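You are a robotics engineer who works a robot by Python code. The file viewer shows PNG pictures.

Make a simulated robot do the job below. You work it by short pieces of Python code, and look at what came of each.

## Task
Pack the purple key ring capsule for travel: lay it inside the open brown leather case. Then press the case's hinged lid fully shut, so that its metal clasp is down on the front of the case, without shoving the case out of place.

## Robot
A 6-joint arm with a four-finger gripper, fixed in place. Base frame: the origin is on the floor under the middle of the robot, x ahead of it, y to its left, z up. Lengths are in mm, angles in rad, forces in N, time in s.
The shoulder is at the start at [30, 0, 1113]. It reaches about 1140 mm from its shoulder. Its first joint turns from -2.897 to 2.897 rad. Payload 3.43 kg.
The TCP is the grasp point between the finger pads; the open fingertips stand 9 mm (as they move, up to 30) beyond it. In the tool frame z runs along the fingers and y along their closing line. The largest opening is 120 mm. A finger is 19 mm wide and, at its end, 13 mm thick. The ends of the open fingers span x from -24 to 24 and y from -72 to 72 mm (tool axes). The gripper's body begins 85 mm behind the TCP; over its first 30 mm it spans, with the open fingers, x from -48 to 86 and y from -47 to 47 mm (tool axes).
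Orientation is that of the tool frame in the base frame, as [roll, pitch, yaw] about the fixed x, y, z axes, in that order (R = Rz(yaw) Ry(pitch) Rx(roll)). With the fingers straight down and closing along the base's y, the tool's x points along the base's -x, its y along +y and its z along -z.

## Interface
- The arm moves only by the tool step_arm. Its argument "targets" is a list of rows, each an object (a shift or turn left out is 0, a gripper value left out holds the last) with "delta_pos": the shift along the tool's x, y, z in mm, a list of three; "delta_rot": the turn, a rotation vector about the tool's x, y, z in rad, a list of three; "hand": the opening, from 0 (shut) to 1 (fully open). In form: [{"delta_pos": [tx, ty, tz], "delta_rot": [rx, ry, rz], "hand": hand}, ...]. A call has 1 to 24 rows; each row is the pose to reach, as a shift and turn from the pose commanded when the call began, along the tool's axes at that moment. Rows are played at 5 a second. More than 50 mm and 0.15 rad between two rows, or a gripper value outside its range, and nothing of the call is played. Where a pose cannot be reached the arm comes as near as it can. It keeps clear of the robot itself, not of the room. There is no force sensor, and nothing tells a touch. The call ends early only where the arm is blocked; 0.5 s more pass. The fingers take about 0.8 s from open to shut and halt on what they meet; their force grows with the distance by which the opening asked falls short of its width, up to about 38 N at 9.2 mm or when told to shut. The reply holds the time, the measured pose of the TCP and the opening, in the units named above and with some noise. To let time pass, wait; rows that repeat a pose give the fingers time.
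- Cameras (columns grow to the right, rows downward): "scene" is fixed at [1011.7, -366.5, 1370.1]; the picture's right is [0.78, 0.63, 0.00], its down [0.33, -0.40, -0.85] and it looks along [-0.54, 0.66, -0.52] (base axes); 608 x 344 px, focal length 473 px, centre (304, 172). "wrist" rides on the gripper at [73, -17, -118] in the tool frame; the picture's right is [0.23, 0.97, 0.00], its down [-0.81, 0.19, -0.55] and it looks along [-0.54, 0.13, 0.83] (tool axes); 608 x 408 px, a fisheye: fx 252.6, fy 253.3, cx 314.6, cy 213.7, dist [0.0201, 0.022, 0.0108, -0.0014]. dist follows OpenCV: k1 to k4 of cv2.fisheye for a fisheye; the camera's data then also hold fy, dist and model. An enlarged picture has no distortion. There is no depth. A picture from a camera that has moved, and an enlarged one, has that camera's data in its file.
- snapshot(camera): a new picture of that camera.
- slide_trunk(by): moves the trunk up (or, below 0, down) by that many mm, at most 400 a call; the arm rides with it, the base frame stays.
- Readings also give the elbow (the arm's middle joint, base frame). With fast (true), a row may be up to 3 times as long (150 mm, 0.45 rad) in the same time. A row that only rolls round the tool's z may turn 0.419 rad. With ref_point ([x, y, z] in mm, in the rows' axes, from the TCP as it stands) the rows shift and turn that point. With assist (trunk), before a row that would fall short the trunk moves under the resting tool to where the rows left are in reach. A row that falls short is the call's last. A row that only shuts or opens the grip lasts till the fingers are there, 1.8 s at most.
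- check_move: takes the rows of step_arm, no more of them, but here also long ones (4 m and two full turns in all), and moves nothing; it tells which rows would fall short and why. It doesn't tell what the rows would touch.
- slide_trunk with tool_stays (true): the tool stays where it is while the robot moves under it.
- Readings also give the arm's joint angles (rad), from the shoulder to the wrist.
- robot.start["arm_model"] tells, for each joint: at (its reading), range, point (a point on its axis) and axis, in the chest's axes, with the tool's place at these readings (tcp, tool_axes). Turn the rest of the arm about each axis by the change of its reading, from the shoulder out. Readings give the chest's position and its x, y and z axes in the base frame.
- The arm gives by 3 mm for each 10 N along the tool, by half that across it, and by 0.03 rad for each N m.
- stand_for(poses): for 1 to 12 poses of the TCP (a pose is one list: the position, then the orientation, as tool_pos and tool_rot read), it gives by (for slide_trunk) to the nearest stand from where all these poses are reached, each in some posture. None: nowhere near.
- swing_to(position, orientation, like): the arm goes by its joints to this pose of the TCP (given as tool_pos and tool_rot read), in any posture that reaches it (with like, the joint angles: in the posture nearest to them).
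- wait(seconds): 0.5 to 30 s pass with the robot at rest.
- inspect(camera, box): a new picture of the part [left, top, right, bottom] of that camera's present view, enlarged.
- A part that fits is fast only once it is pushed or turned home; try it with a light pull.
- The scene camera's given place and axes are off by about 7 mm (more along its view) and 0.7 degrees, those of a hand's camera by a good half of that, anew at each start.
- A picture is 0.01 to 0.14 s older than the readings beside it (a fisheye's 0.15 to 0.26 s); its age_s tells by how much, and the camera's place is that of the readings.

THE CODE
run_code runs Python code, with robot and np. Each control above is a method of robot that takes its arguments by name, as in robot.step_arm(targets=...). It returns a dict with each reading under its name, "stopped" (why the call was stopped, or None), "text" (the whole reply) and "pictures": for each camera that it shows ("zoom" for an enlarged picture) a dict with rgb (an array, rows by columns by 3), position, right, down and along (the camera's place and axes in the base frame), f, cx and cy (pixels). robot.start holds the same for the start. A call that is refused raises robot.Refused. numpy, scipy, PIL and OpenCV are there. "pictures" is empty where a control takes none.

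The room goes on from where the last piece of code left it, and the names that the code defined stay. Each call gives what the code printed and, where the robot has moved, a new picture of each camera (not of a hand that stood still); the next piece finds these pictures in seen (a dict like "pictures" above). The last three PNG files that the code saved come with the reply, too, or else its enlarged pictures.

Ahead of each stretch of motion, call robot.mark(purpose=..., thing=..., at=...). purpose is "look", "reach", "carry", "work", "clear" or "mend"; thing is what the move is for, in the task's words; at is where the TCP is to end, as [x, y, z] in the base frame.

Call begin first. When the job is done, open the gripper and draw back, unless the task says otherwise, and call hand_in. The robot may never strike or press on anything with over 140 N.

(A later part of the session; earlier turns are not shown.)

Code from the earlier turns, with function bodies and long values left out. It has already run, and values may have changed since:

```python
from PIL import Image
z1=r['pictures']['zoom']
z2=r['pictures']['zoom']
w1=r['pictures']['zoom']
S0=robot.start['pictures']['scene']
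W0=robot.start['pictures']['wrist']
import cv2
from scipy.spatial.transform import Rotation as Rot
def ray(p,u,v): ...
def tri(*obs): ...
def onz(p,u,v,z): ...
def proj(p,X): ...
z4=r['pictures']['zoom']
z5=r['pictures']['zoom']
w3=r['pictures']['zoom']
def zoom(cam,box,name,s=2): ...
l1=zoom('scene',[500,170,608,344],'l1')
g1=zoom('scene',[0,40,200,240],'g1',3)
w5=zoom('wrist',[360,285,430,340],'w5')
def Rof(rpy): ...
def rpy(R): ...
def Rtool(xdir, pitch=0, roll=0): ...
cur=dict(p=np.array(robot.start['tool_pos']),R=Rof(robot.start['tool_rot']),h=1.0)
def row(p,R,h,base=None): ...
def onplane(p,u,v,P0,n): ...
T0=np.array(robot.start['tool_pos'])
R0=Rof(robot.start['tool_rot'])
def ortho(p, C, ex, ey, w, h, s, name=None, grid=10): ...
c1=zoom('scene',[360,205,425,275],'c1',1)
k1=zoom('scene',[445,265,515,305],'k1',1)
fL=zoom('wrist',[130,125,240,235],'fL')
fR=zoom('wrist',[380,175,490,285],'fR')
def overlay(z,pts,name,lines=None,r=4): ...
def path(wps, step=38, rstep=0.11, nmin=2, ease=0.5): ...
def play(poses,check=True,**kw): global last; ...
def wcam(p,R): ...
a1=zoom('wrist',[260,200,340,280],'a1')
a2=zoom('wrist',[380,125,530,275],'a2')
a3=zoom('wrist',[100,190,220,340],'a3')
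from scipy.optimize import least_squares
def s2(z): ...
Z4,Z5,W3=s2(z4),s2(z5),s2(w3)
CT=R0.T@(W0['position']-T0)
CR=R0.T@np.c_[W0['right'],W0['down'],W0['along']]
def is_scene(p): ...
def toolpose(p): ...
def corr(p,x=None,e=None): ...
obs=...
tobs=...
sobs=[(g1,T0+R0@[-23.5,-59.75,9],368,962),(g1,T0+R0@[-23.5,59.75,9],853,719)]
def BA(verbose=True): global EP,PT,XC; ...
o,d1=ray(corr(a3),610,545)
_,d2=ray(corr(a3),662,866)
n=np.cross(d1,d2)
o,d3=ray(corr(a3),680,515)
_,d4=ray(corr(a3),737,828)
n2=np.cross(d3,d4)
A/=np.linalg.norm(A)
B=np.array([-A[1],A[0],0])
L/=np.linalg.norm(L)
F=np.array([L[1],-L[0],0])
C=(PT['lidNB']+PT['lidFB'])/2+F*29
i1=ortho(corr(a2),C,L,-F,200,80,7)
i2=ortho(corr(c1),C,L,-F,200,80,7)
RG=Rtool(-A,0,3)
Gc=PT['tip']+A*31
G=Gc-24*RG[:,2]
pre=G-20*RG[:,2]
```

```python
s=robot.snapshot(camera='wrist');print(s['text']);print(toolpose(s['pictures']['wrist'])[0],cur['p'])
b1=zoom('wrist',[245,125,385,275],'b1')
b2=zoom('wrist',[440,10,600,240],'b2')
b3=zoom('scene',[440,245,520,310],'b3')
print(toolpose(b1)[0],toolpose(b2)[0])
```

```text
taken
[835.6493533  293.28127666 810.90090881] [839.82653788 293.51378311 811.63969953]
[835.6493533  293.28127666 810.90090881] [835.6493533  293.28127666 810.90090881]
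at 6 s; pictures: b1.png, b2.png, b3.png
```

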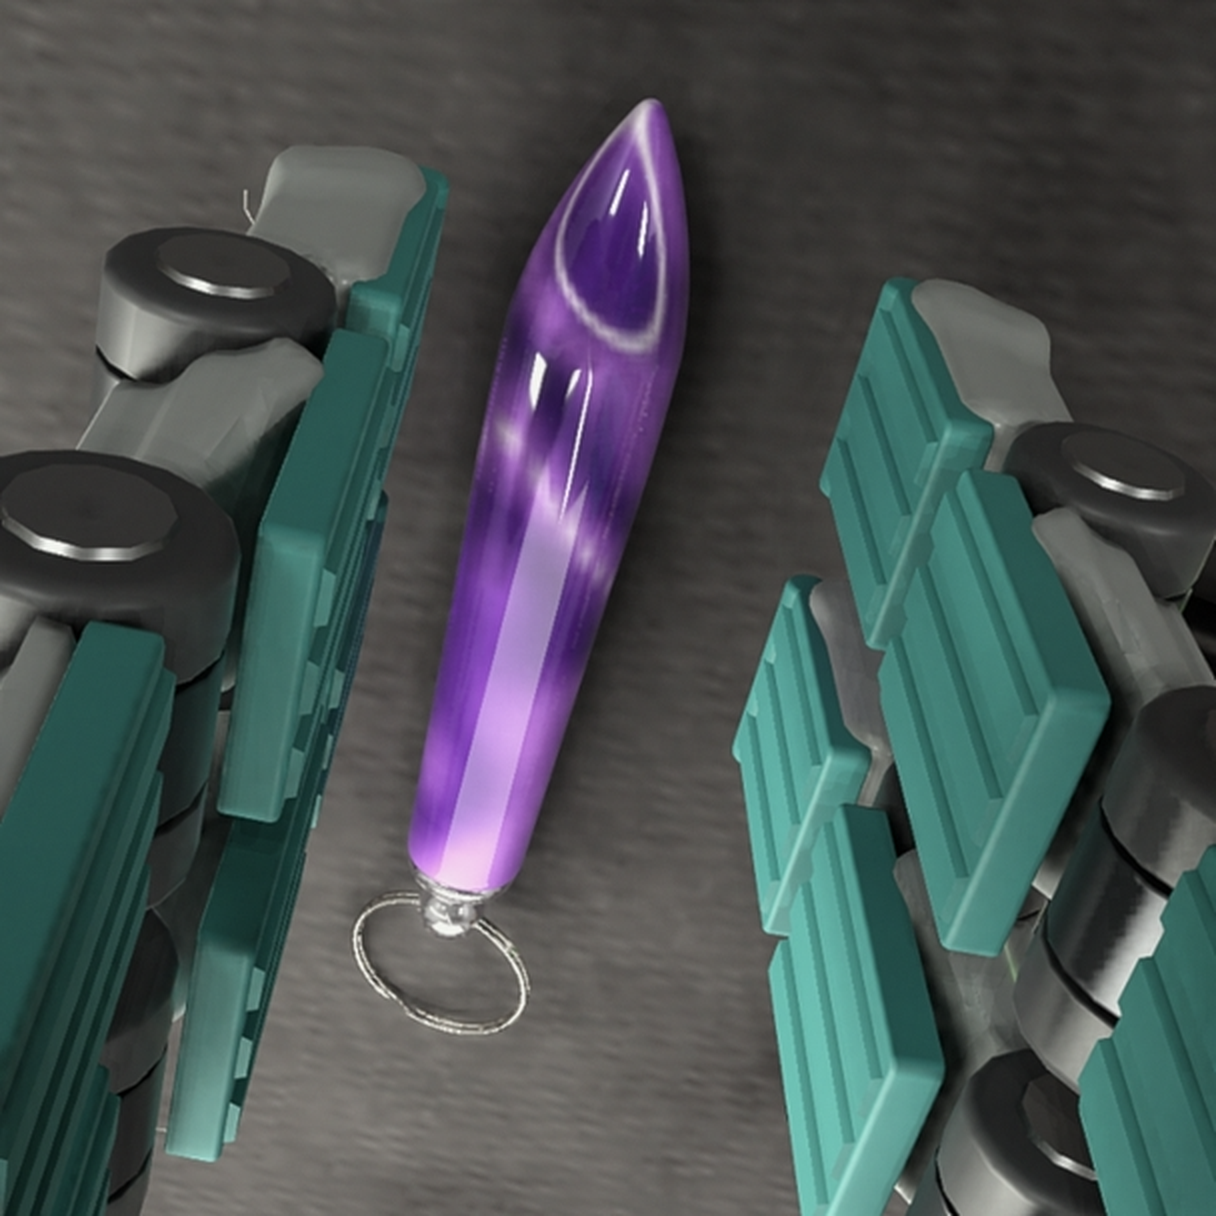

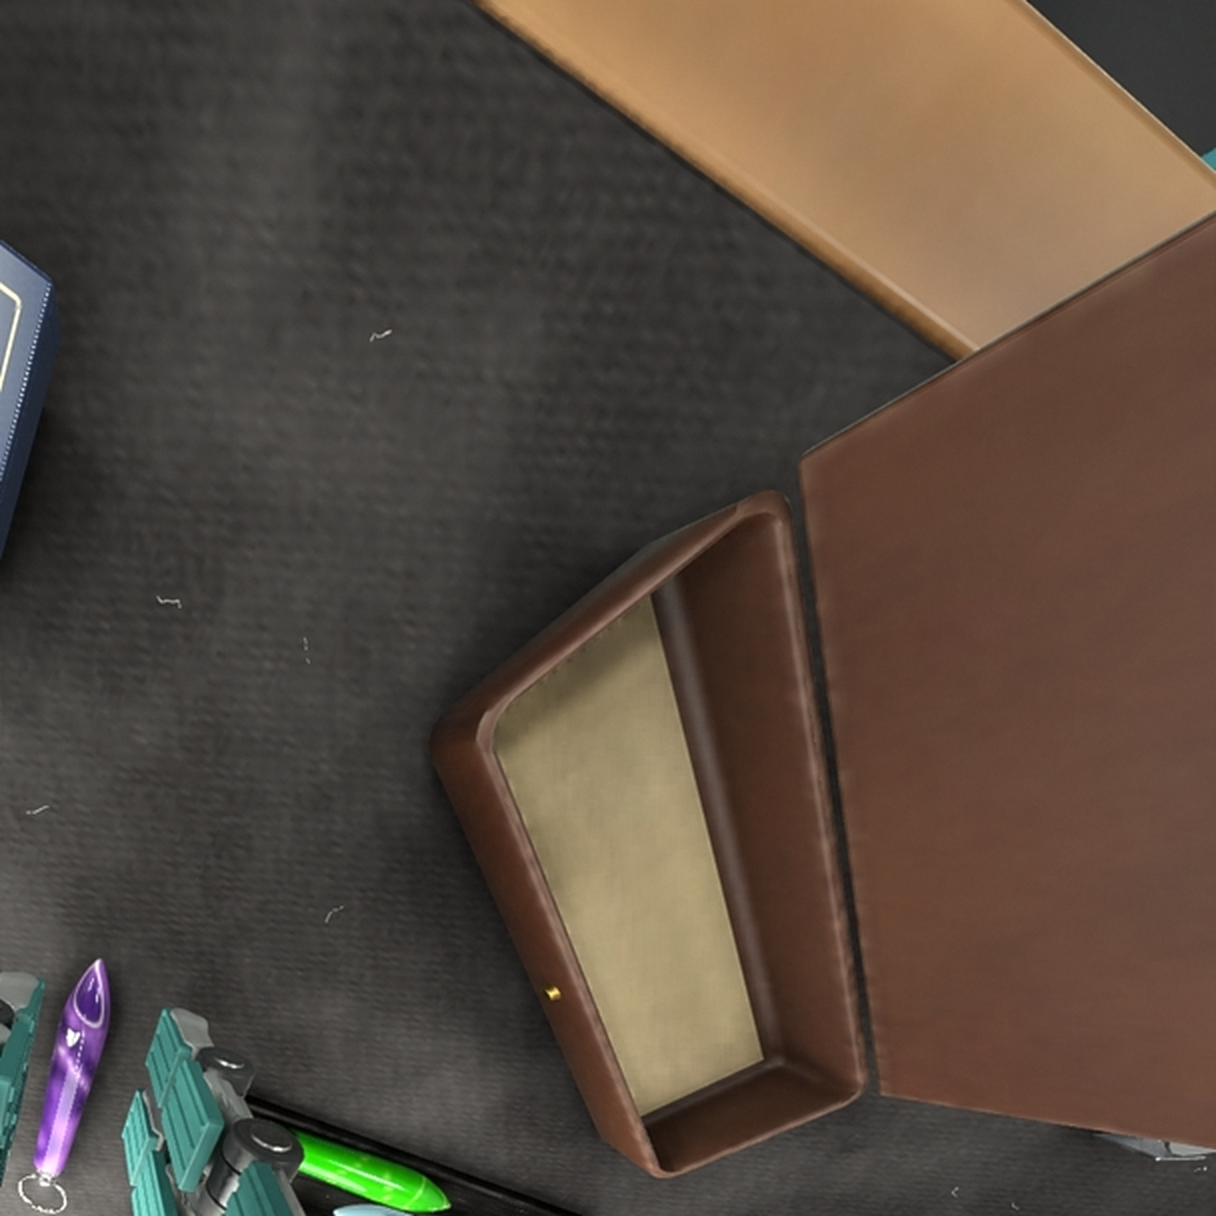

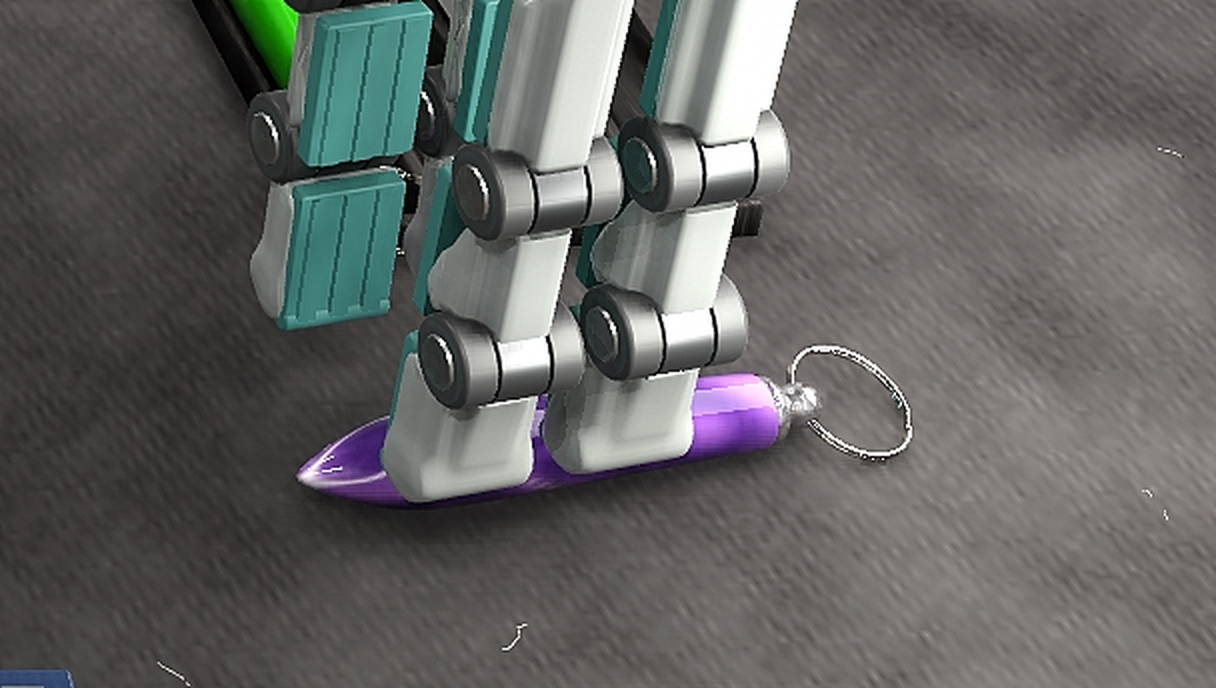

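```python
obs['tip']+=[(b1,652,100),(b3,298,478)]
obs['ball']+=[(b1,450,913),(b3,800,401)]
obs['dust1']+=[(b1,245,190),(b3,503,649)]
obs['lin']+=[(b2,764,1059)]
obs['lidNB']+=[(b2,801,460)]
obs['lidFB']+=[(b2,881,1094)]
obs['stud']=[(b2,551,994),(Z5,813,255),(a2,264,761)]
obs['padR1']=[(b1,888,279),(b3,283,329)]
obs['padR2']=[(b1,821,488),(b3,390,314)]
BA()
T2,R2=toolpose(b1)
for n in('padR1','padR2','tip','ball'):print(n,(R2.T@(PT[n]-T2)).round(1))
for q in [(445,178),(888,279),(821,488),(793,578),(733,752)]:
    print(q,[(R2.T@(onplane(corr(b1),*q,T2+R2@[0,0,zz],R2[:,2])-T2)).round(1) for zz in (29,30)])
```

```text
XC [ 2.9433 -3.9753 12.5532  0.0069 -0.0073  0.0003  0.7856  1.312   0.0858  0.0006 -0.0012  0.001 ]
E [[-0.0275  0.0518 -0.0087 -0.0004 -0.0001  0.0002]
 [-0.1273 -0.0173 -0.8658 -0.      0.0002  0.0008]
 [ 0.1454  0.0214  2.1596  0.0001  0.0001 -0.0012]]
screwA [595.7 244.5 757.7] [ 0.   0.1  0.   0.1 -0.5  0.4]
clasp [640.5 313.7 844.7] [-0.5 -0.2  0.2  0.2  0.3  0.6]
lidFT [607.2 389.  835.2] [ 0.   0.  -0.1 -0.1 -0.2 -0.8]
lidNT [652.5 230.8 834.5] [ 0.5  0.1 -0.2 -0.  -0.7 -0.  -0.3 -0.1]
tabN [652.1 304.5 845.9] [ 3.   0.7 -0.1 -0.6  0.6  0.2]
tabF [645.1 327.9 846.5] [-0.5 -0.4  0.1  0.3 -0.2 -0. ]
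tip [822.2 268.1 767.1] [ 0.4  0.4 -0.1  0.2 -0.1 -0.2  0.3  0.2]
ball [879.1 339.9 765. ] [ 0.2 -0.6 -0.2 -0.7 -0.2  0.3  0.2  0.1]
dust1 [860.7 262.2 758.4] [ 0.1  0.3  0.3  0.2 -0.  -0.1 -0.3  0.1]
dust2 [861.6 269.7 758.1] [ 0.  -0.1  0.2 -0.2]
lin [635.6 389.4 761.9] [ 0.1  0.3 -0.3 -0.1 -0.1 -0.3]
lidNB [671.6 236.  784.4] [-0.4 -0.5  0.8  0.7  0.4  0.3]
lidFB [626.2 394.2 784.9] [-0.2 -0.7 -0.3 -0.1  0.2  0.8]
ringB [702.6 468.1 764.3] [-0.3 -0.4  0.   0.6 -0.4  0.3]
O [1016.9  182.6  782.7] [ 0.1 -0.1 -0.   0.2]
I [1008.7  190.3  781.1] [-0.  0.  0. -0.]
screwB [464.6 376.5 757.8] [ 0.2 -0.7 -0.3 -0.3]
screwC [333.9 505.7 760. ] [-0.1  0.3  0.   0. ]
stud [705.  329.5 774.8] [-0.4 -0.5  1.  -0.9  0.4  0.2]
padR1 [809.  286.5 778.8] [-0.   0.  -0.1  0. ]
padR2 [821.  302.2 777.7] [-0.   0.  -0.1  0. ]
rest [ 0.2 -0.2 -0.1  0.3  0.1  0.2 -0.2 -0.3  0.   0.  -0.2  0.1  0.3  0.2 -0.3 -0.2  1.3 -1.1 -0.8  0.4]
padR1 [21.9 18.3 31.2]
padR2 [ 2.1 18.7 32.2]
tip [28.1 -2.8 44. ]
ball [-63.6  -2.8  46.1]
(445, 178) [array([ 23.4, -18.1,  29. ]), array([ 23. , -18.1,  30. ])]
(888, 279) [array([23.5, 17.5, 29. ]), array([23.2, 17.8, 30. ])]
(821, 488) [array([ 4.7, 17.7, 29. ]), array([ 4.2, 18. , 30. ])]
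(793, 578) [array([-4.2, 17.9, 29. ]), array([-4.7, 18.1, 30. ])]
(733, 752) [array([-23. ,  17.7,  29. ]), array([-23.7,  17.9,  30. ])]
at 6 s; pictures: none, as the robot has not moved
```

```python
import time
time.sleep(0.6)
b4=zoom('wrist',[245,125,385,275],'b4');b5=zoom('scene',[440,245,520,310],'b5')
print(toolpose(b4)[0],b4['age_s'],b1['age_s'])
g=lambda z:cv2.cvtColor(z['rgb'],cv2.COLOR_RGB2GRAY)
def track(za,zb,pts,win=41):
    p,st,e=cv2.calcOpticalFlowPyrLK(g(za),g(zb),np.array(pts,np.float32),None,winSize=(win,win),maxLevel=3);return p
pts=[(652,100),(450,913),(445,178),(888,279)]
print(track(b1,b4,pts)-pts)
pts=[(298,478),(283,329),(410,495)]
print(track(b3,b5,pts)-pts)
```

```text
[835.6493533  293.28127666 810.90090881] 0.238 0.238
[[ 0.27587891 -0.3902359 ]
 [ 0.01385498  0.02215576]
 [ 0.30227661 -0.18730164]
 [ 0.08270264 -0.6663208 ]]
[[-0.00265503 -0.00320435]
 [ 0.01293945  0.01260376]
 [ 0.01733398 -0.01473999]]
at 6 s; pictures: b4.png, b5.png
```

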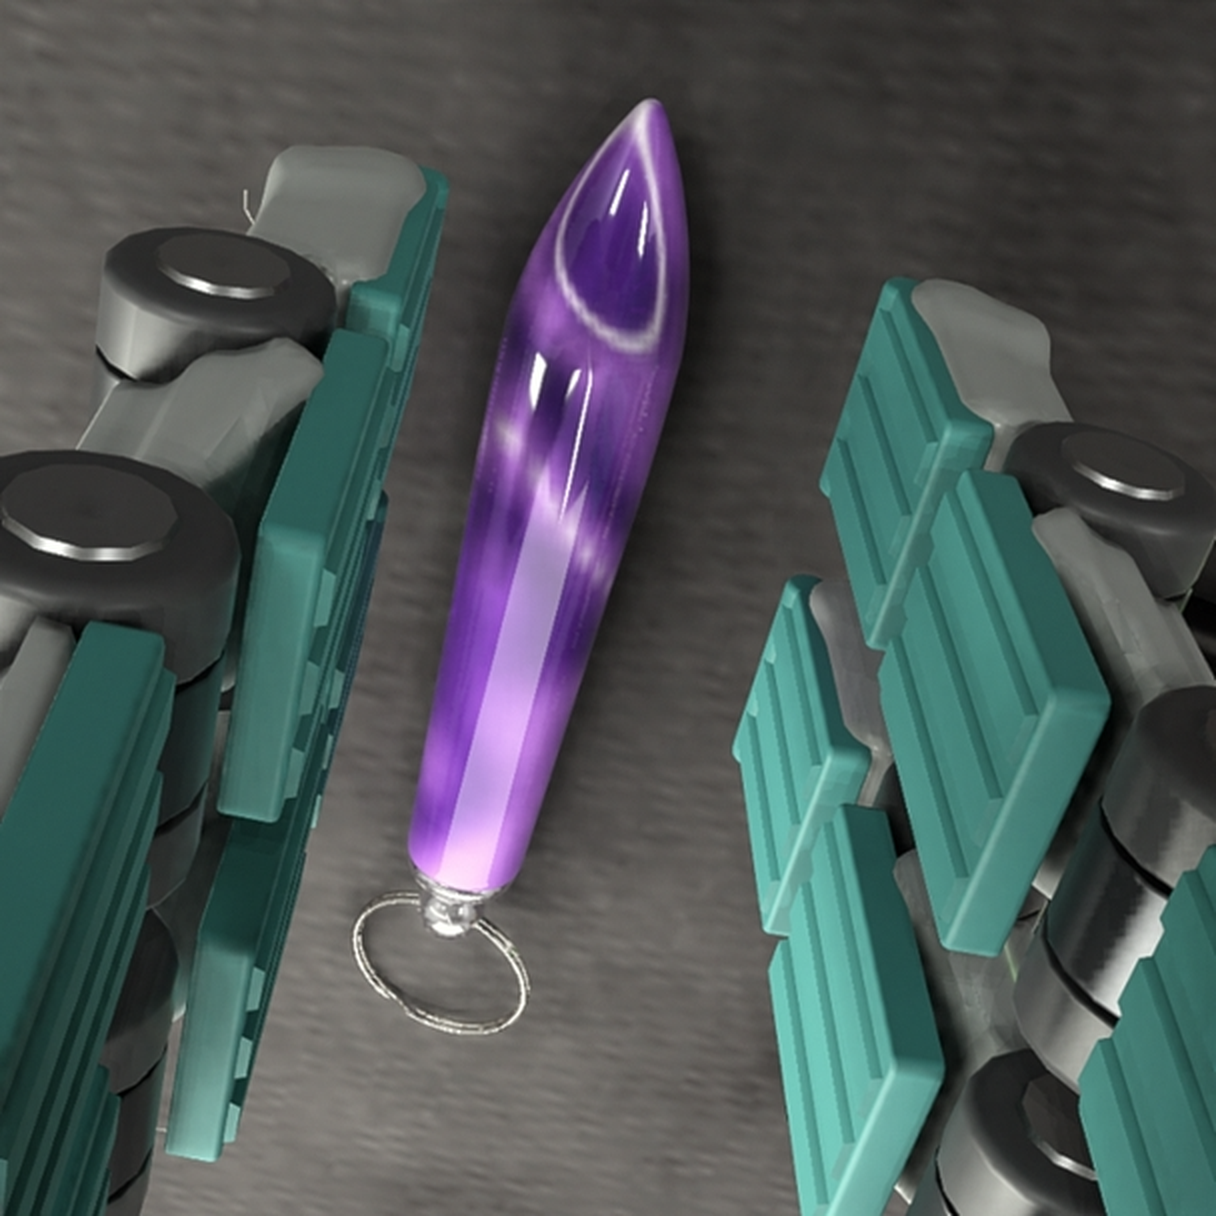

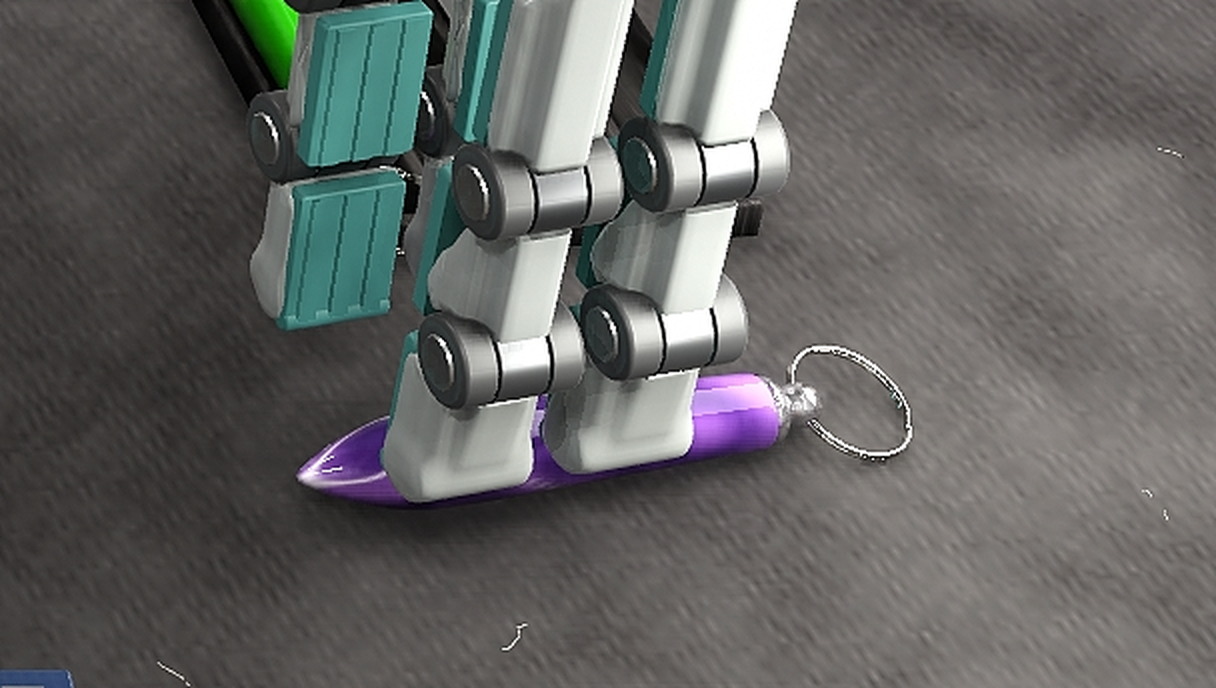

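```python
r=robot.wait(seconds=0.5);print(r['text'])
b4=zoom('wrist',[245,125,385,275],'b4');b5=zoom('scene',[440,245,520,310],'b5');b6=zoom('wrist',[440,10,600,240],'/tmp/b6')
print(toolpose(b4)[0],b4['age_s'])
pts=[(652,100),(450,913),(445,178),(888,279),(821,488),(245,200)]
print(track(b1,b4,pts)-pts)
pts=[(298,478),(283,329),(410,495)]
print(track(b3,b5,pts)-pts)
```

```text
t: 6.4
tool_pos: [835.0, 292.6, 811.8]
tool_rot: [-3.089, -0.001, -2.238]
grip_width: 31.2
joint angles: [-0.361, 1.293, 0.0, 2.023, -0.045, 1.538, -0.543]
elbow: [402.2, 141.2, 1228.0]
trunk travel left (down, up): [-100.0, 440.0]
chest position: [3.8, 2.5, 1112.3]
chest axes: [[1.0, 0.0, -0.0044], [0.0, 1.0, -0.0021], [0.0044, 0.0021, 1.0]]
[835.64911506 293.1815603  811.10095422] 0.216
[[ -0.52178955   2.83753204]
 [ -0.71710205   2.93029785]
 [ 24.42544556   6.82780457]
 [-22.5065918   -3.92767334]
 [-21.25732422  -4.69692993]
 [ 24.2411499    9.58551025]]
[[-0.00479126  0.00802612]
 [-0.34088135 -0.90649414]
 [ 0.4100647  -0.06890869]]
at 6 s; pictures: scene, wrist, b4.png, b5.png, b6.png
```

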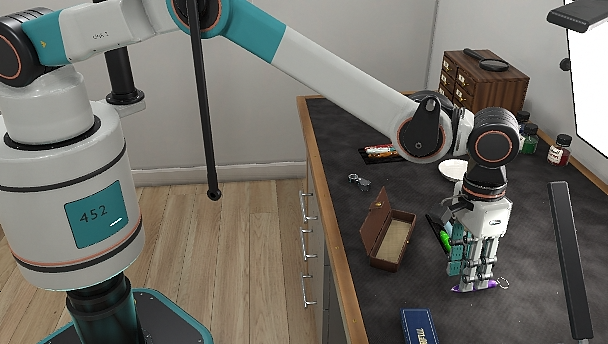

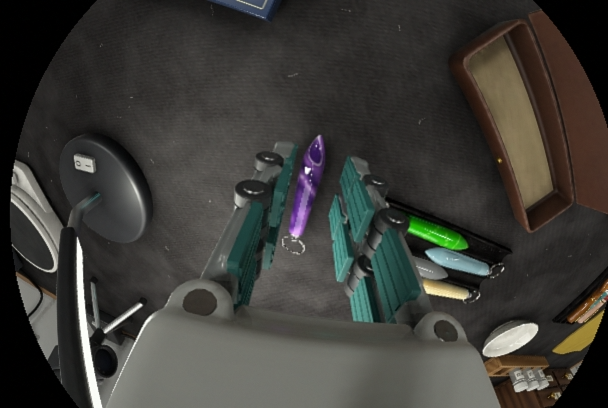

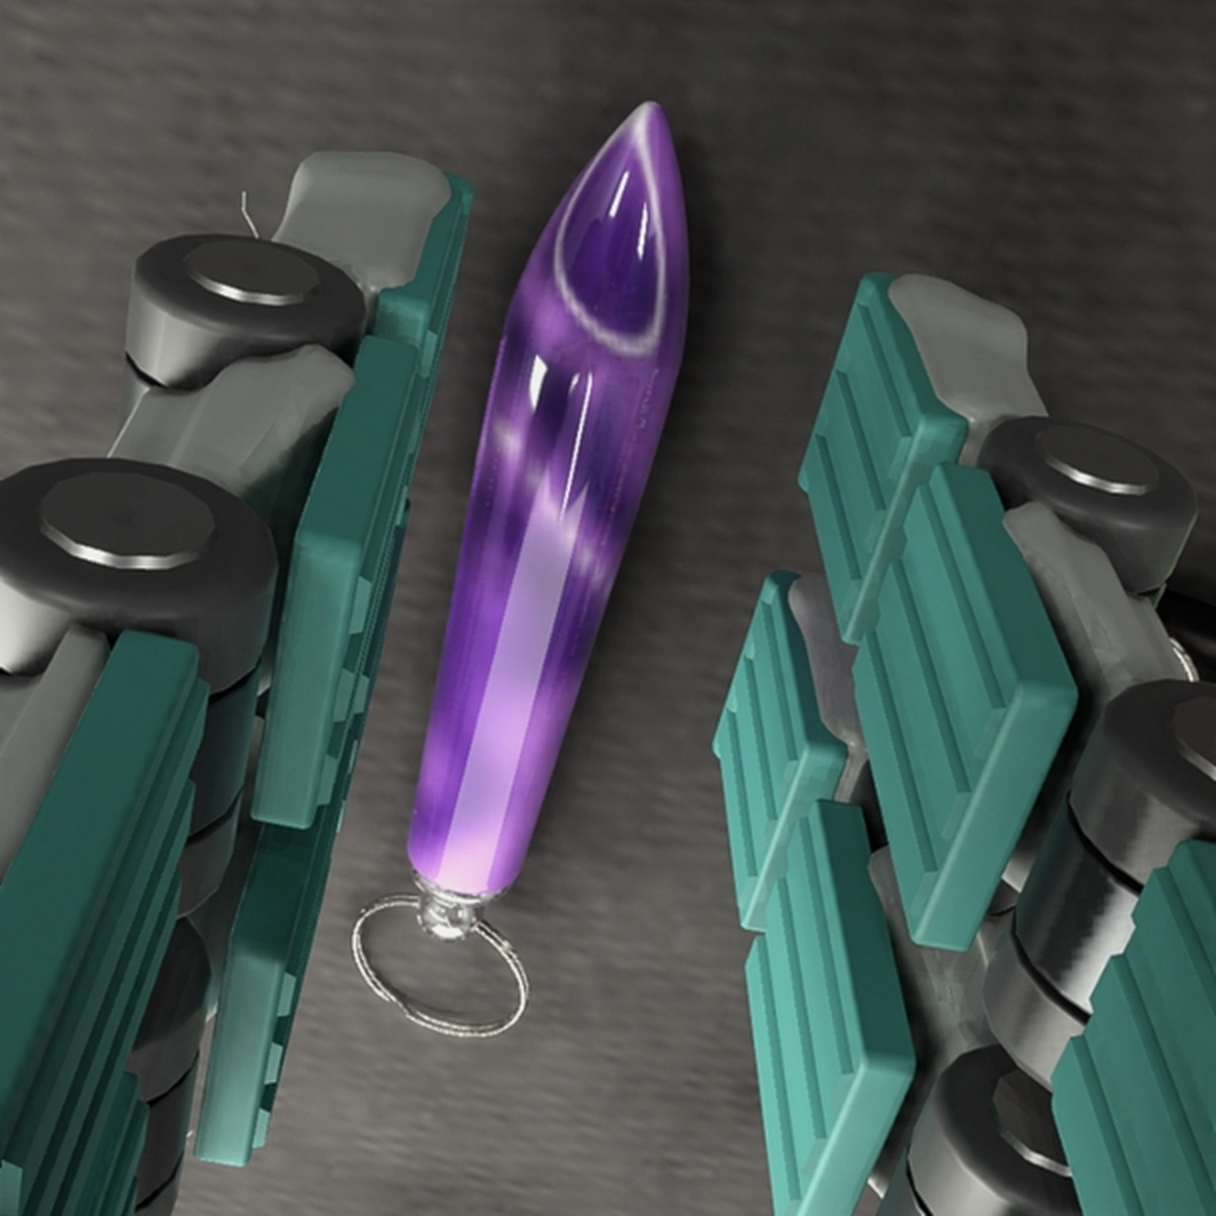

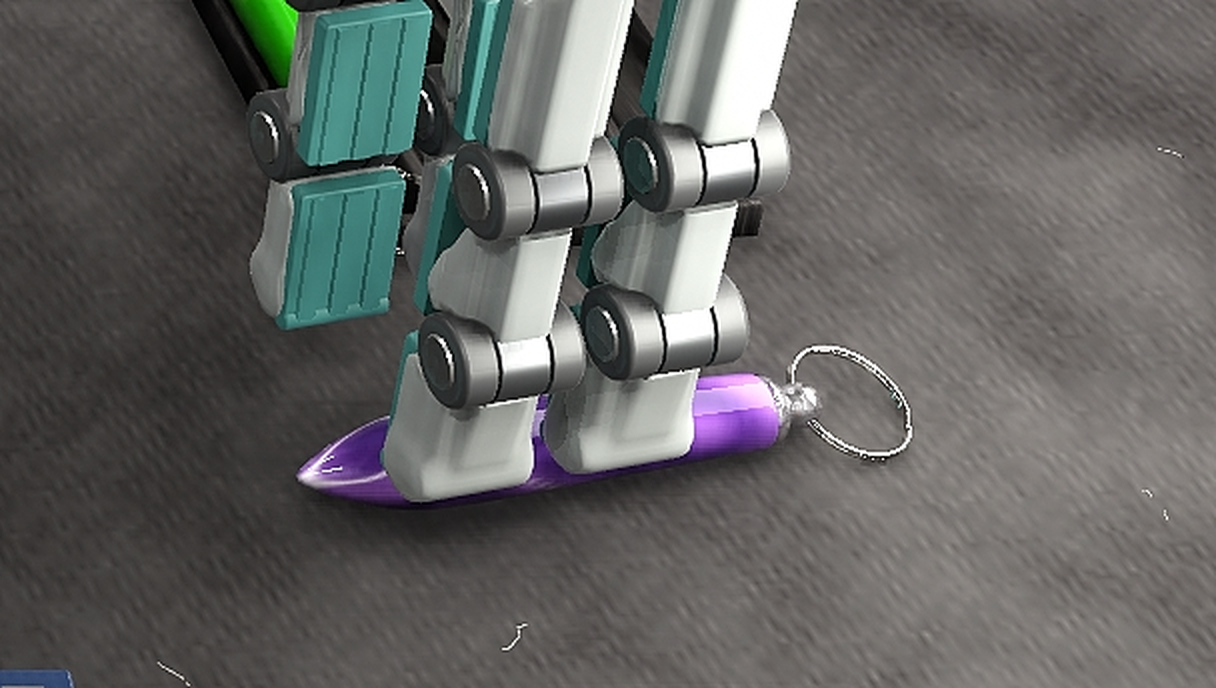

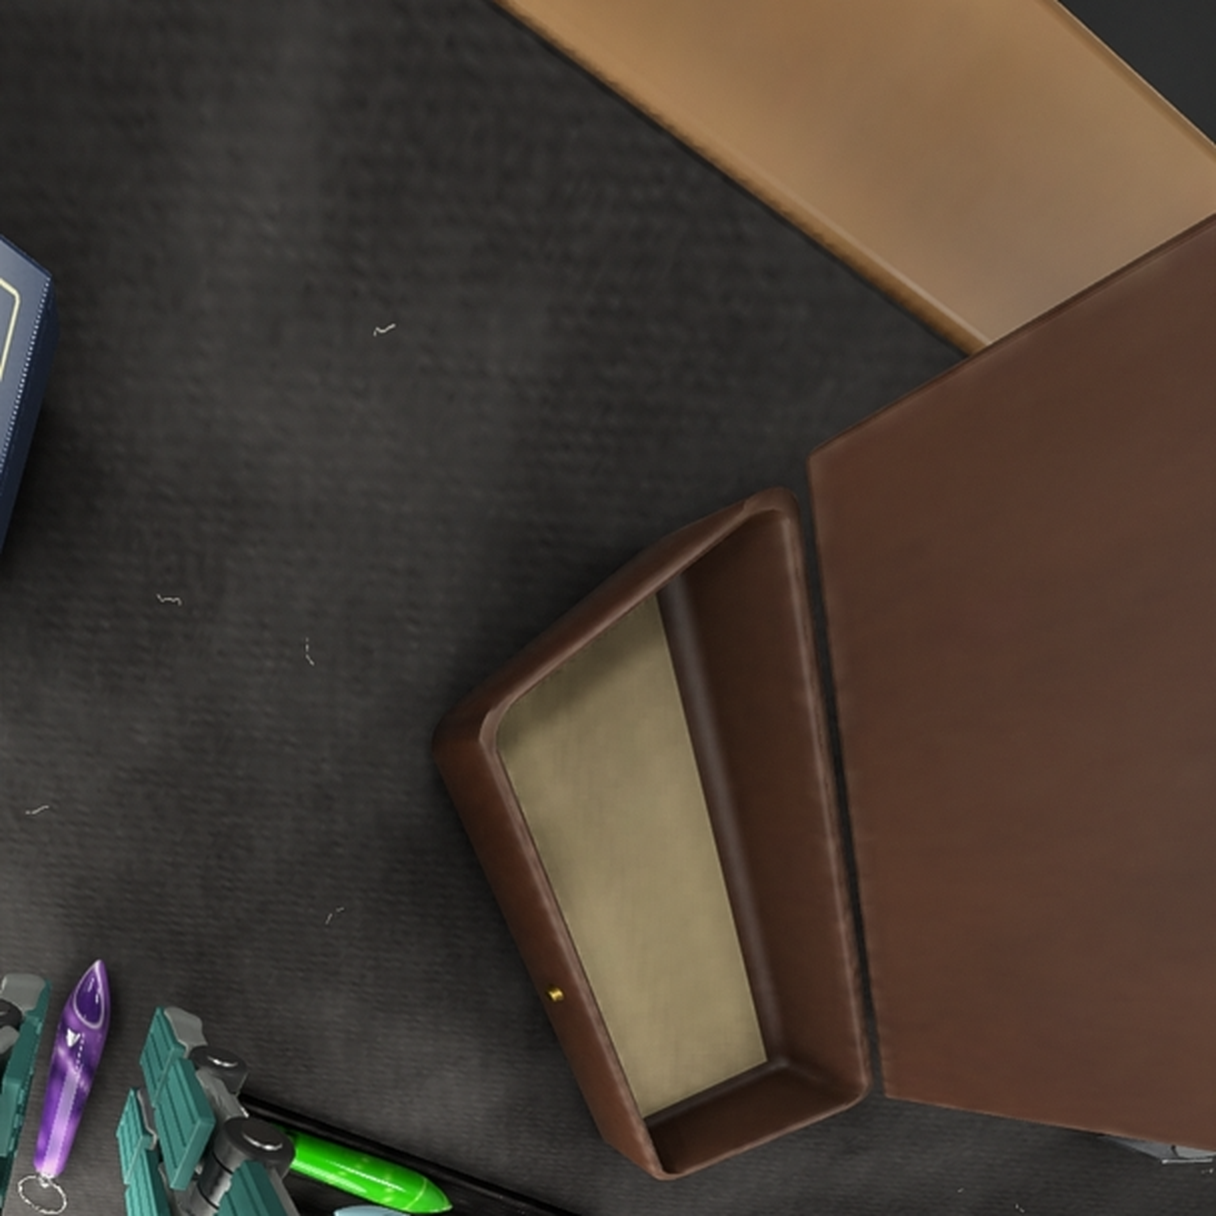

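```python
for n in obs:
    new=[]
    for p,u,v in obs[n]:
        if p is b1: q=track(b1,b4,[(u,v)],21)[0] if n!='dust1' else (244,192);new.append((b4,float(q[0]),float(q[1])))
        elif p is b2: q=track(b2,b6,[(u,v)],21)[0];new.append((b6,float(q[0]),float(q[1])))
        else:new.append((p,u,v))
    obs[n]=new
obs['padR1']=[(b4,866,275),(b5,283,328)];obs['padR2']=[(b4,799,484),(b5,390,313)]
BA()
T2,R2=toolpose(b4)
for n in('padR1','padR2','tip','ball','dust1'):print(n,(R2.T@(PT[n]-T2)).round(1))
for q in [(470,185),(866,275),(799,484),(771,573),(713,747)]:
    print(q,[(R2.T@(onplane(corr(b4),*q,T2+R2@[0,0,zz],R2[:,2])-T2)).round(1) for zz in (29,30)])
print('knuckle outer',[(R2.T@(onplane(corr(b4),*q,T2+R2@[25,0,0],R2[:,0])-T2)).round(1) for q in [(133,275),(250,272),(1195,500),(1100,457),(295,160),(1025,322)]])
```

```text
XC [ 3.9083 -4.4838 12.2265  0.0065 -0.0086 -0.0003  0.675   1.0843  0.0944 -0.0009 -0.0005 -0.0002]
E [[-0.0233  0.0392 -0.0278 -0.0004  0.0001  0.0001]
 [-0.3643  0.1874 -0.3681 -0.0009  0.0002 -0.    ]
 [ 0.4094 -0.1835  0.4486  0.0026 -0.      0.0001]]
screwA [595.5 244.5 758. ] [ 0.1  0.1  0.   0.1 -0.4  0.3]
clasp [640.2 313.8 844.9] [-0.5 -0.2  0.2  0.2  0.4  0.5]
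lidFT [606.9 389.2 835.4] [ 0.1  0.1 -0.1 -0.2 -0.1 -0.9]
lidNT [652.3 230.9 834.7] [ 0.3  0.1 -0.2  0.  -0.8 -0.  -0.3 -0.1]
tabN [651.8 304.7 846.1] [ 3.   0.7 -0.1 -0.7  0.6  0.1]
tabF [644.8 328.1 846.7] [-0.5 -0.4  0.1  0.3 -0.1 -0.1]
tip [822.3 268.1 767.6] [-0.9  0.2  0.1  0.3  0.6 -0.1  0.5  0.3]
ball [878.8 339.7 765.4] [-0.  -2.2 -0.6 -0.4 -0.1  1.  -0.1  0.4]
dust1 [860.5 262.3 759. ] [ 0.1 -0.   0.1  0.1 -0.1  0.1 -0.5  0. ]
dust2 [861.5 269.8 758.5] [ 0.  -0.1  0.3 -0.2]
lin [635.1 389.9 761.4] [-0.3 -1.  -0.3  0.3  0.3  1.5]
lidNB [671.  236.9 783.5] [ 1.3  0.9  0.7  1.  -0.5 -0.6]
lidFB [625.8 394.3 785. ] [-0.3 -1.9 -0.3  0.1  0.3  2.5]
ringB [702.3 468.4 764.5] [-0.5 -0.4  0.1  0.5 -0.1  0.2]
O [1016.   182.7  783.9] [ 0.  -0.  -0.   0.1]
I [1007.8  190.4  782.3] [-0.   0.   0.  -0.1]
screwB [464.4 376.1 758.1] [ 0.2 -0.7 -0.3 -0.3]
screwC [333.6 504.9 760.3] [-0.1  0.3  0.1  0.1]
stud [707.4 318.3 794.7] [  -1.1 -159.1   -0.4  -13.     0.8   20.8]
padR1 [810.3 283.6 782.5] [ 0.1 -0.1  0.9 -0.1]
padR2 [822.  298.7 781.7] [ 0.  -0.   0.2 -0.1]
rest [ 0.3 -0.3 -0.1  0.2  0.1  0.  -0.2 -0.4  0.1  0.2 -0.2  0.2  0.2  0.3 -0.4 -0.2  1.3 -1.  -0.8  0.6]
padR1 [23.2 15.4 27.9]
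padR2 [ 4.1 15.6 28.6]
tip [28.  -2.9 43.7]
ball [-63.3  -2.7  45.9]
dust1 [  8.8 -36.   54. ]
(470, 185) [array([ 23.2, -16.1,  29. ]), array([ 22.9, -16.1,  30. ])]
(866, 275) [array([23.4, 15.7, 29. ]), array([23.1, 15.9, 30. ])]
(799, 484) [array([ 4.6, 15.8, 29. ]), array([ 4.2, 16. , 30. ])]
(771, 573) [array([-4.2, 15.9, 29. ]), array([-4.7, 16.1, 30. ])]
(713, 747) [array([-22.9,  15.8,  29. ]), array([-23.6,  16. ,  30. ])]
knuckle outer [array([ 25. , -34.9,  -6.5]), array([ 25. , -28.6,  -2. ]), array([25. , 33.8, -4.6]), array([25., 28., -1.]), array([ 25. , -28.8,  20.3]), array([25. , 27.1, 22. ])]
at 6 s; pictures: none, as the robot has not moved
```

```python
def setob(n,p,u,v): obs[n]=[o for o in obs[n] if o[0] is not p]+[(p,u,v)]
setob('stud',b6,555,995);setob('lin',b6,768,1062);setob('lidNB',b6,809,457);setob('lidFB',b6,887,1096);setob('ball',b4,449,916);setob('tip',b4,651,103)
obs['lidFB']=[o for o in obs['lidFB']]
tobs+=[(b4,[23.3,-15.9,29.3],470,185),(b4,[23.3,15.9,29.3],866,275),(b4,[-23.3,15.9,29.3],713,747)]
BA()
for n in('padR1','padR2','tip','ball','dust1'):print(n,(R2.T@(PT[n]-T2)).round(1))
```

```text
XC [ 3.1729 -3.6261 12.494   0.0074 -0.0075  0.0008  0.8261  1.3349  0.059   0.0007 -0.0013  0.001 ]
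E [[-0.0339  0.0738  0.0093 -0.0002 -0.      0.0002]
 [-0.1271 -0.0702 -0.7914  0.      0.0006  0.0005]
 [ 0.151   0.0428  0.8754  0.     -0.0003 -0.0006]]
screwA [595.6 244.5 757.9] [ 0.1  0.1  0.   0.1 -0.5  0.4]
clasp [640.4 313.7 844.7] [-0.5 -0.2  0.2  0.2  0.3  0.6]
lidFT [607.2 389.1 835.2] [ 0.   0.  -0.1 -0.1 -0.2 -0.8]
lidNT [652.4 230.8 834.6] [ 0.4  0.1 -0.2 -0.  -0.8 -0.  -0.3 -0.1]
tabN [652.  304.6 846. ] [ 3.   0.7 -0.1 -0.6  0.5  0.2]
tabF [645.1 328.  846.6] [-0.5 -0.4  0.1  0.3 -0.2 -0.1]
tip [822.2 268.  767.1] [ 0.   0.4 -0.   0.2  0.4  0.3  0.1 -0.2]
ball [879.  339.6 765. ] [ 0.2 -1.4 -0.5 -0.5 -0.1  0.3 -0.3  0.7]
dust1 [860.5 262.1 758.5] [ 0.4  0.1  0.1  0.1 -0.2  0.  -0.5  0.1]
dust2 [861.5 269.6 758.1] [ 0.  -0.1  0.2 -0.2]
lin [635.6 389.5 762.1] [ 0.2  1.  -0.2 -0.2 -0.3 -1. ]
lidNB [671.5 236.  784.5] [-0.4 -0.5  0.7  0.7  0.4  0.3]
lidFB [626.3 393.8 785.4] [-0.3 -0.9 -0.3 -0.1  0.2  1. ]
ringB [702.6 468.2 764.3] [-0.4 -0.4  0.1  0.6 -0.3  0.4]
O [1016.4  182.4  783. ] [ 0.  -0.  -0.   0.2]
I [1008.2  190.1  781.4] [-0.  0.  0. -0.]
screwB [464.6 376.5 758. ] [ 0.2 -0.6 -0.3 -0.2]
screwC [333.9 505.7 760.3] [-0.1  0.4  0.1  0.1]
stud [704.9 329.1 775.4] [ 0.8 -1.2  0.4  0.3 -0.4 -0.6]
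padR1 [810.2 283.9 781.7] [ 0.1 -0.1  0.7 -0.1]
padR2 [822.  299.1 780.9] [ 0.  -0.   0.2 -0.1]
rest [ 0.2 -0.2 -0.2  0.3  0.   0.2 -0.2 -0.3 -0.1 -0.  -0.3  0.   0.2  0.1 -0.3 -0.3  0.4 -0.2  0.1  0.1  0.   0.3  1.3 -1.1 -0.8  0.5]
padR1 [23.1 15.7 28.7]
padR2 [ 3.9 15.9 29.4]
tip [28.1 -2.8 44.2]
ball [-63.3  -2.8  46.3]
dust1 [  8.9 -36.1  54.5]
at 6 s; pictures: none, as the robot has not moved
```

```python
p0=cur['p'].copy();R=cur['R']
pg=p0+R@[-2,-2.8,21.3]
ps=[(p0+R@[-1.3,-2,9],R,0.26),(p0+R@[-2,-2.8,18],R,0.26),(pg,R,0.26),(pg,R,0.095)]
r=play(ps)
d1=zoom('wrist',[245,115,385,265],'d1');d2=zoom('scene',[440,245,520,310],'d2')
```

```text
t: 7.8
tool_pos: [841.8, 291.9, 793.1]
tool_rot: [-3.089, -0.003, -2.238]
grip_width: 16.6
joint angles: [-0.358, 1.344, 0.0, 2.019, -0.045, 1.539, -0.545]
elbow: [408.7, 144.5, 1208.1]
joints allow a turn about the tool's z of: [3.491, -2.443]
trunk travel left (down, up): [-100.0, 440.0]
chest position: [3.9, 2.5, 1112.3]
chest axes: [[1.0, 0.0, -0.0045], [0.0, 1.0, -0.0021], [0.0045, 0.0021, 1.0]]
rows 4 pos err [-2.3 -0.8  2.6] rot err [ 0.0002  0.0028 -0.0031]
at 8 s; pictures: scene, wrist, d1.png, d2.png
```

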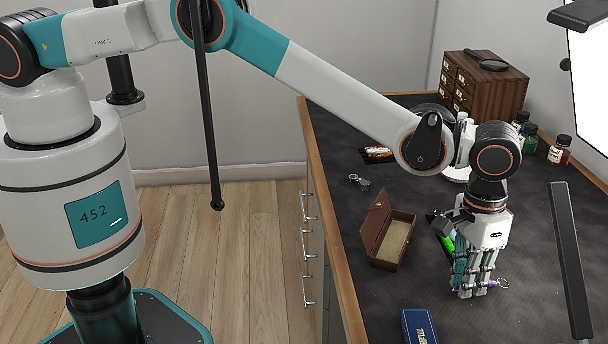

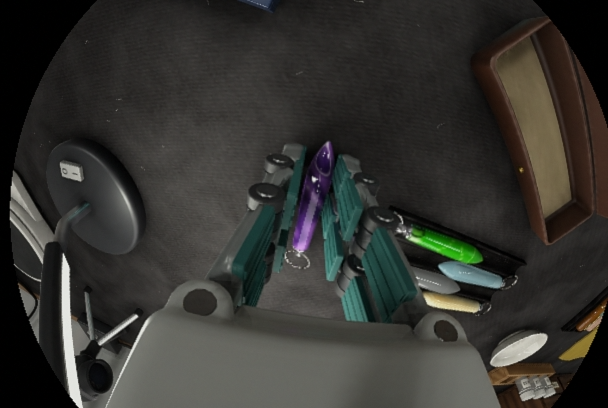

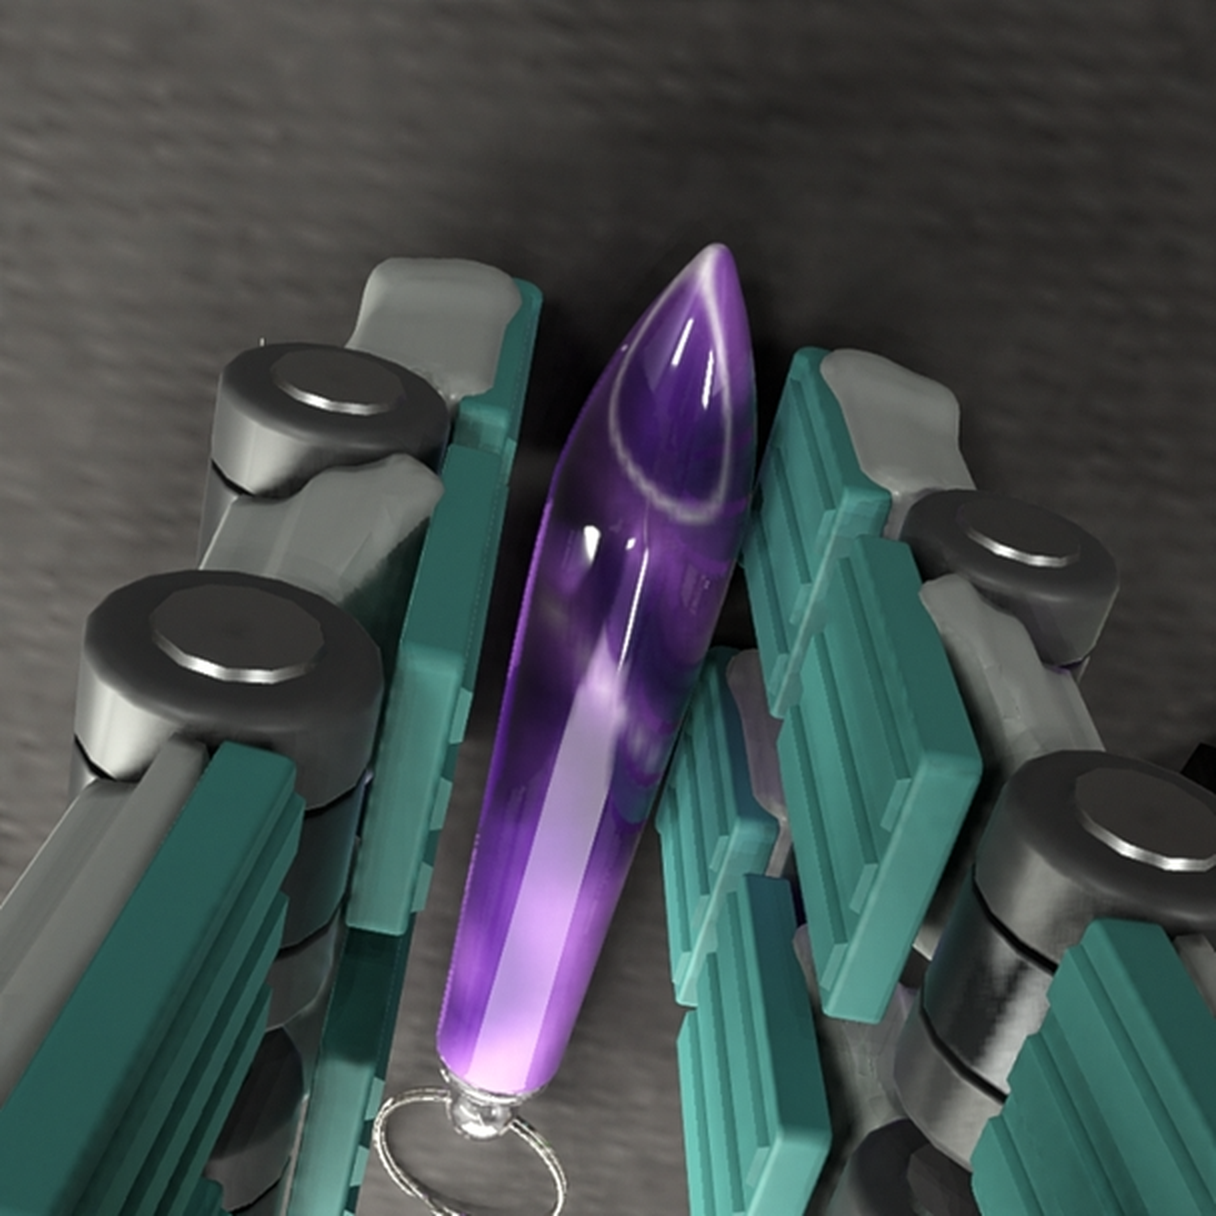

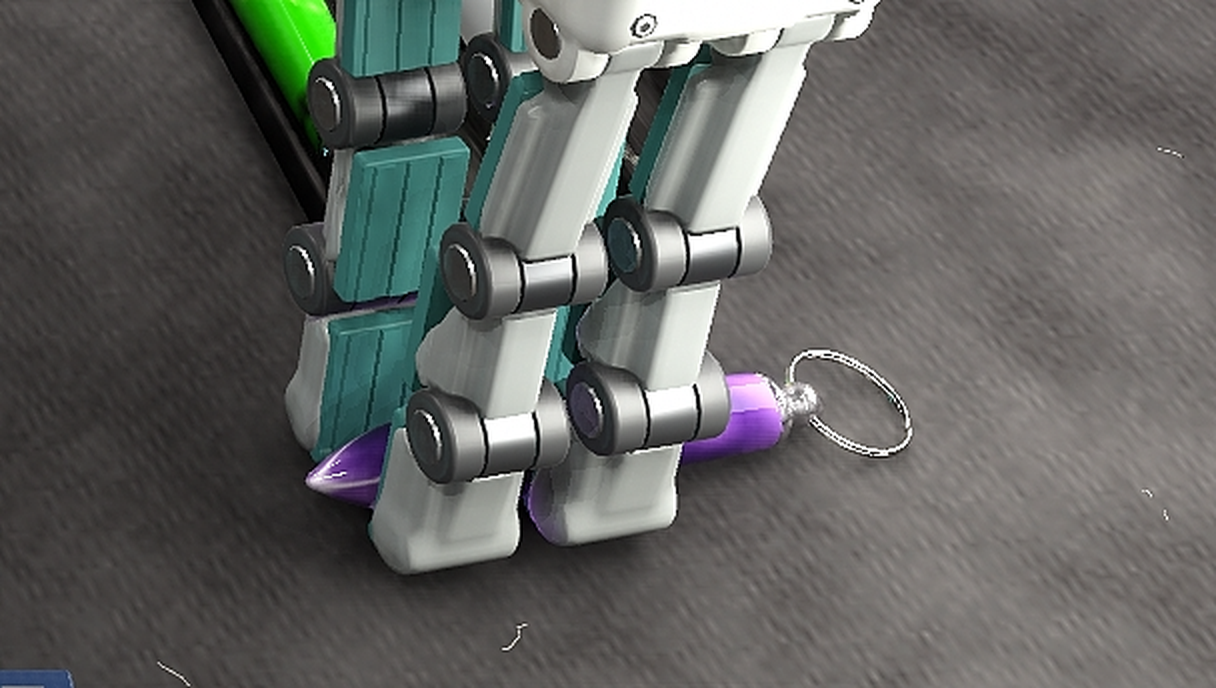

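```python
r=robot.wait(seconds=0.5);print(r['text'])
d1=zoom('wrist',[245,125,385,275],'d1');d2=zoom('scene',[440,245,520,310],'d2')
```

```text
t: 8.3
tool_pos: [841.8, 291.9, 793.2]
tool_rot: [-3.089, -0.003, -2.238]
grip_width: 16.6
joint angles: [-0.358, 1.344, 0.0, 2.019, -0.045, 1.539, -0.545]
elbow: [408.7, 144.5, 1208.1]
trunk travel left (down, up): [-100.0, 440.0]
chest position: [3.9, 2.5, 1112.3]
chest axes: [[1.0, 0.0, -0.0045], [0.0, 1.0, -0.0021], [0.0045, 0.0021, 1.0]]
at 8 s; pictures: scene, wrist, d1.png, d2.png
```

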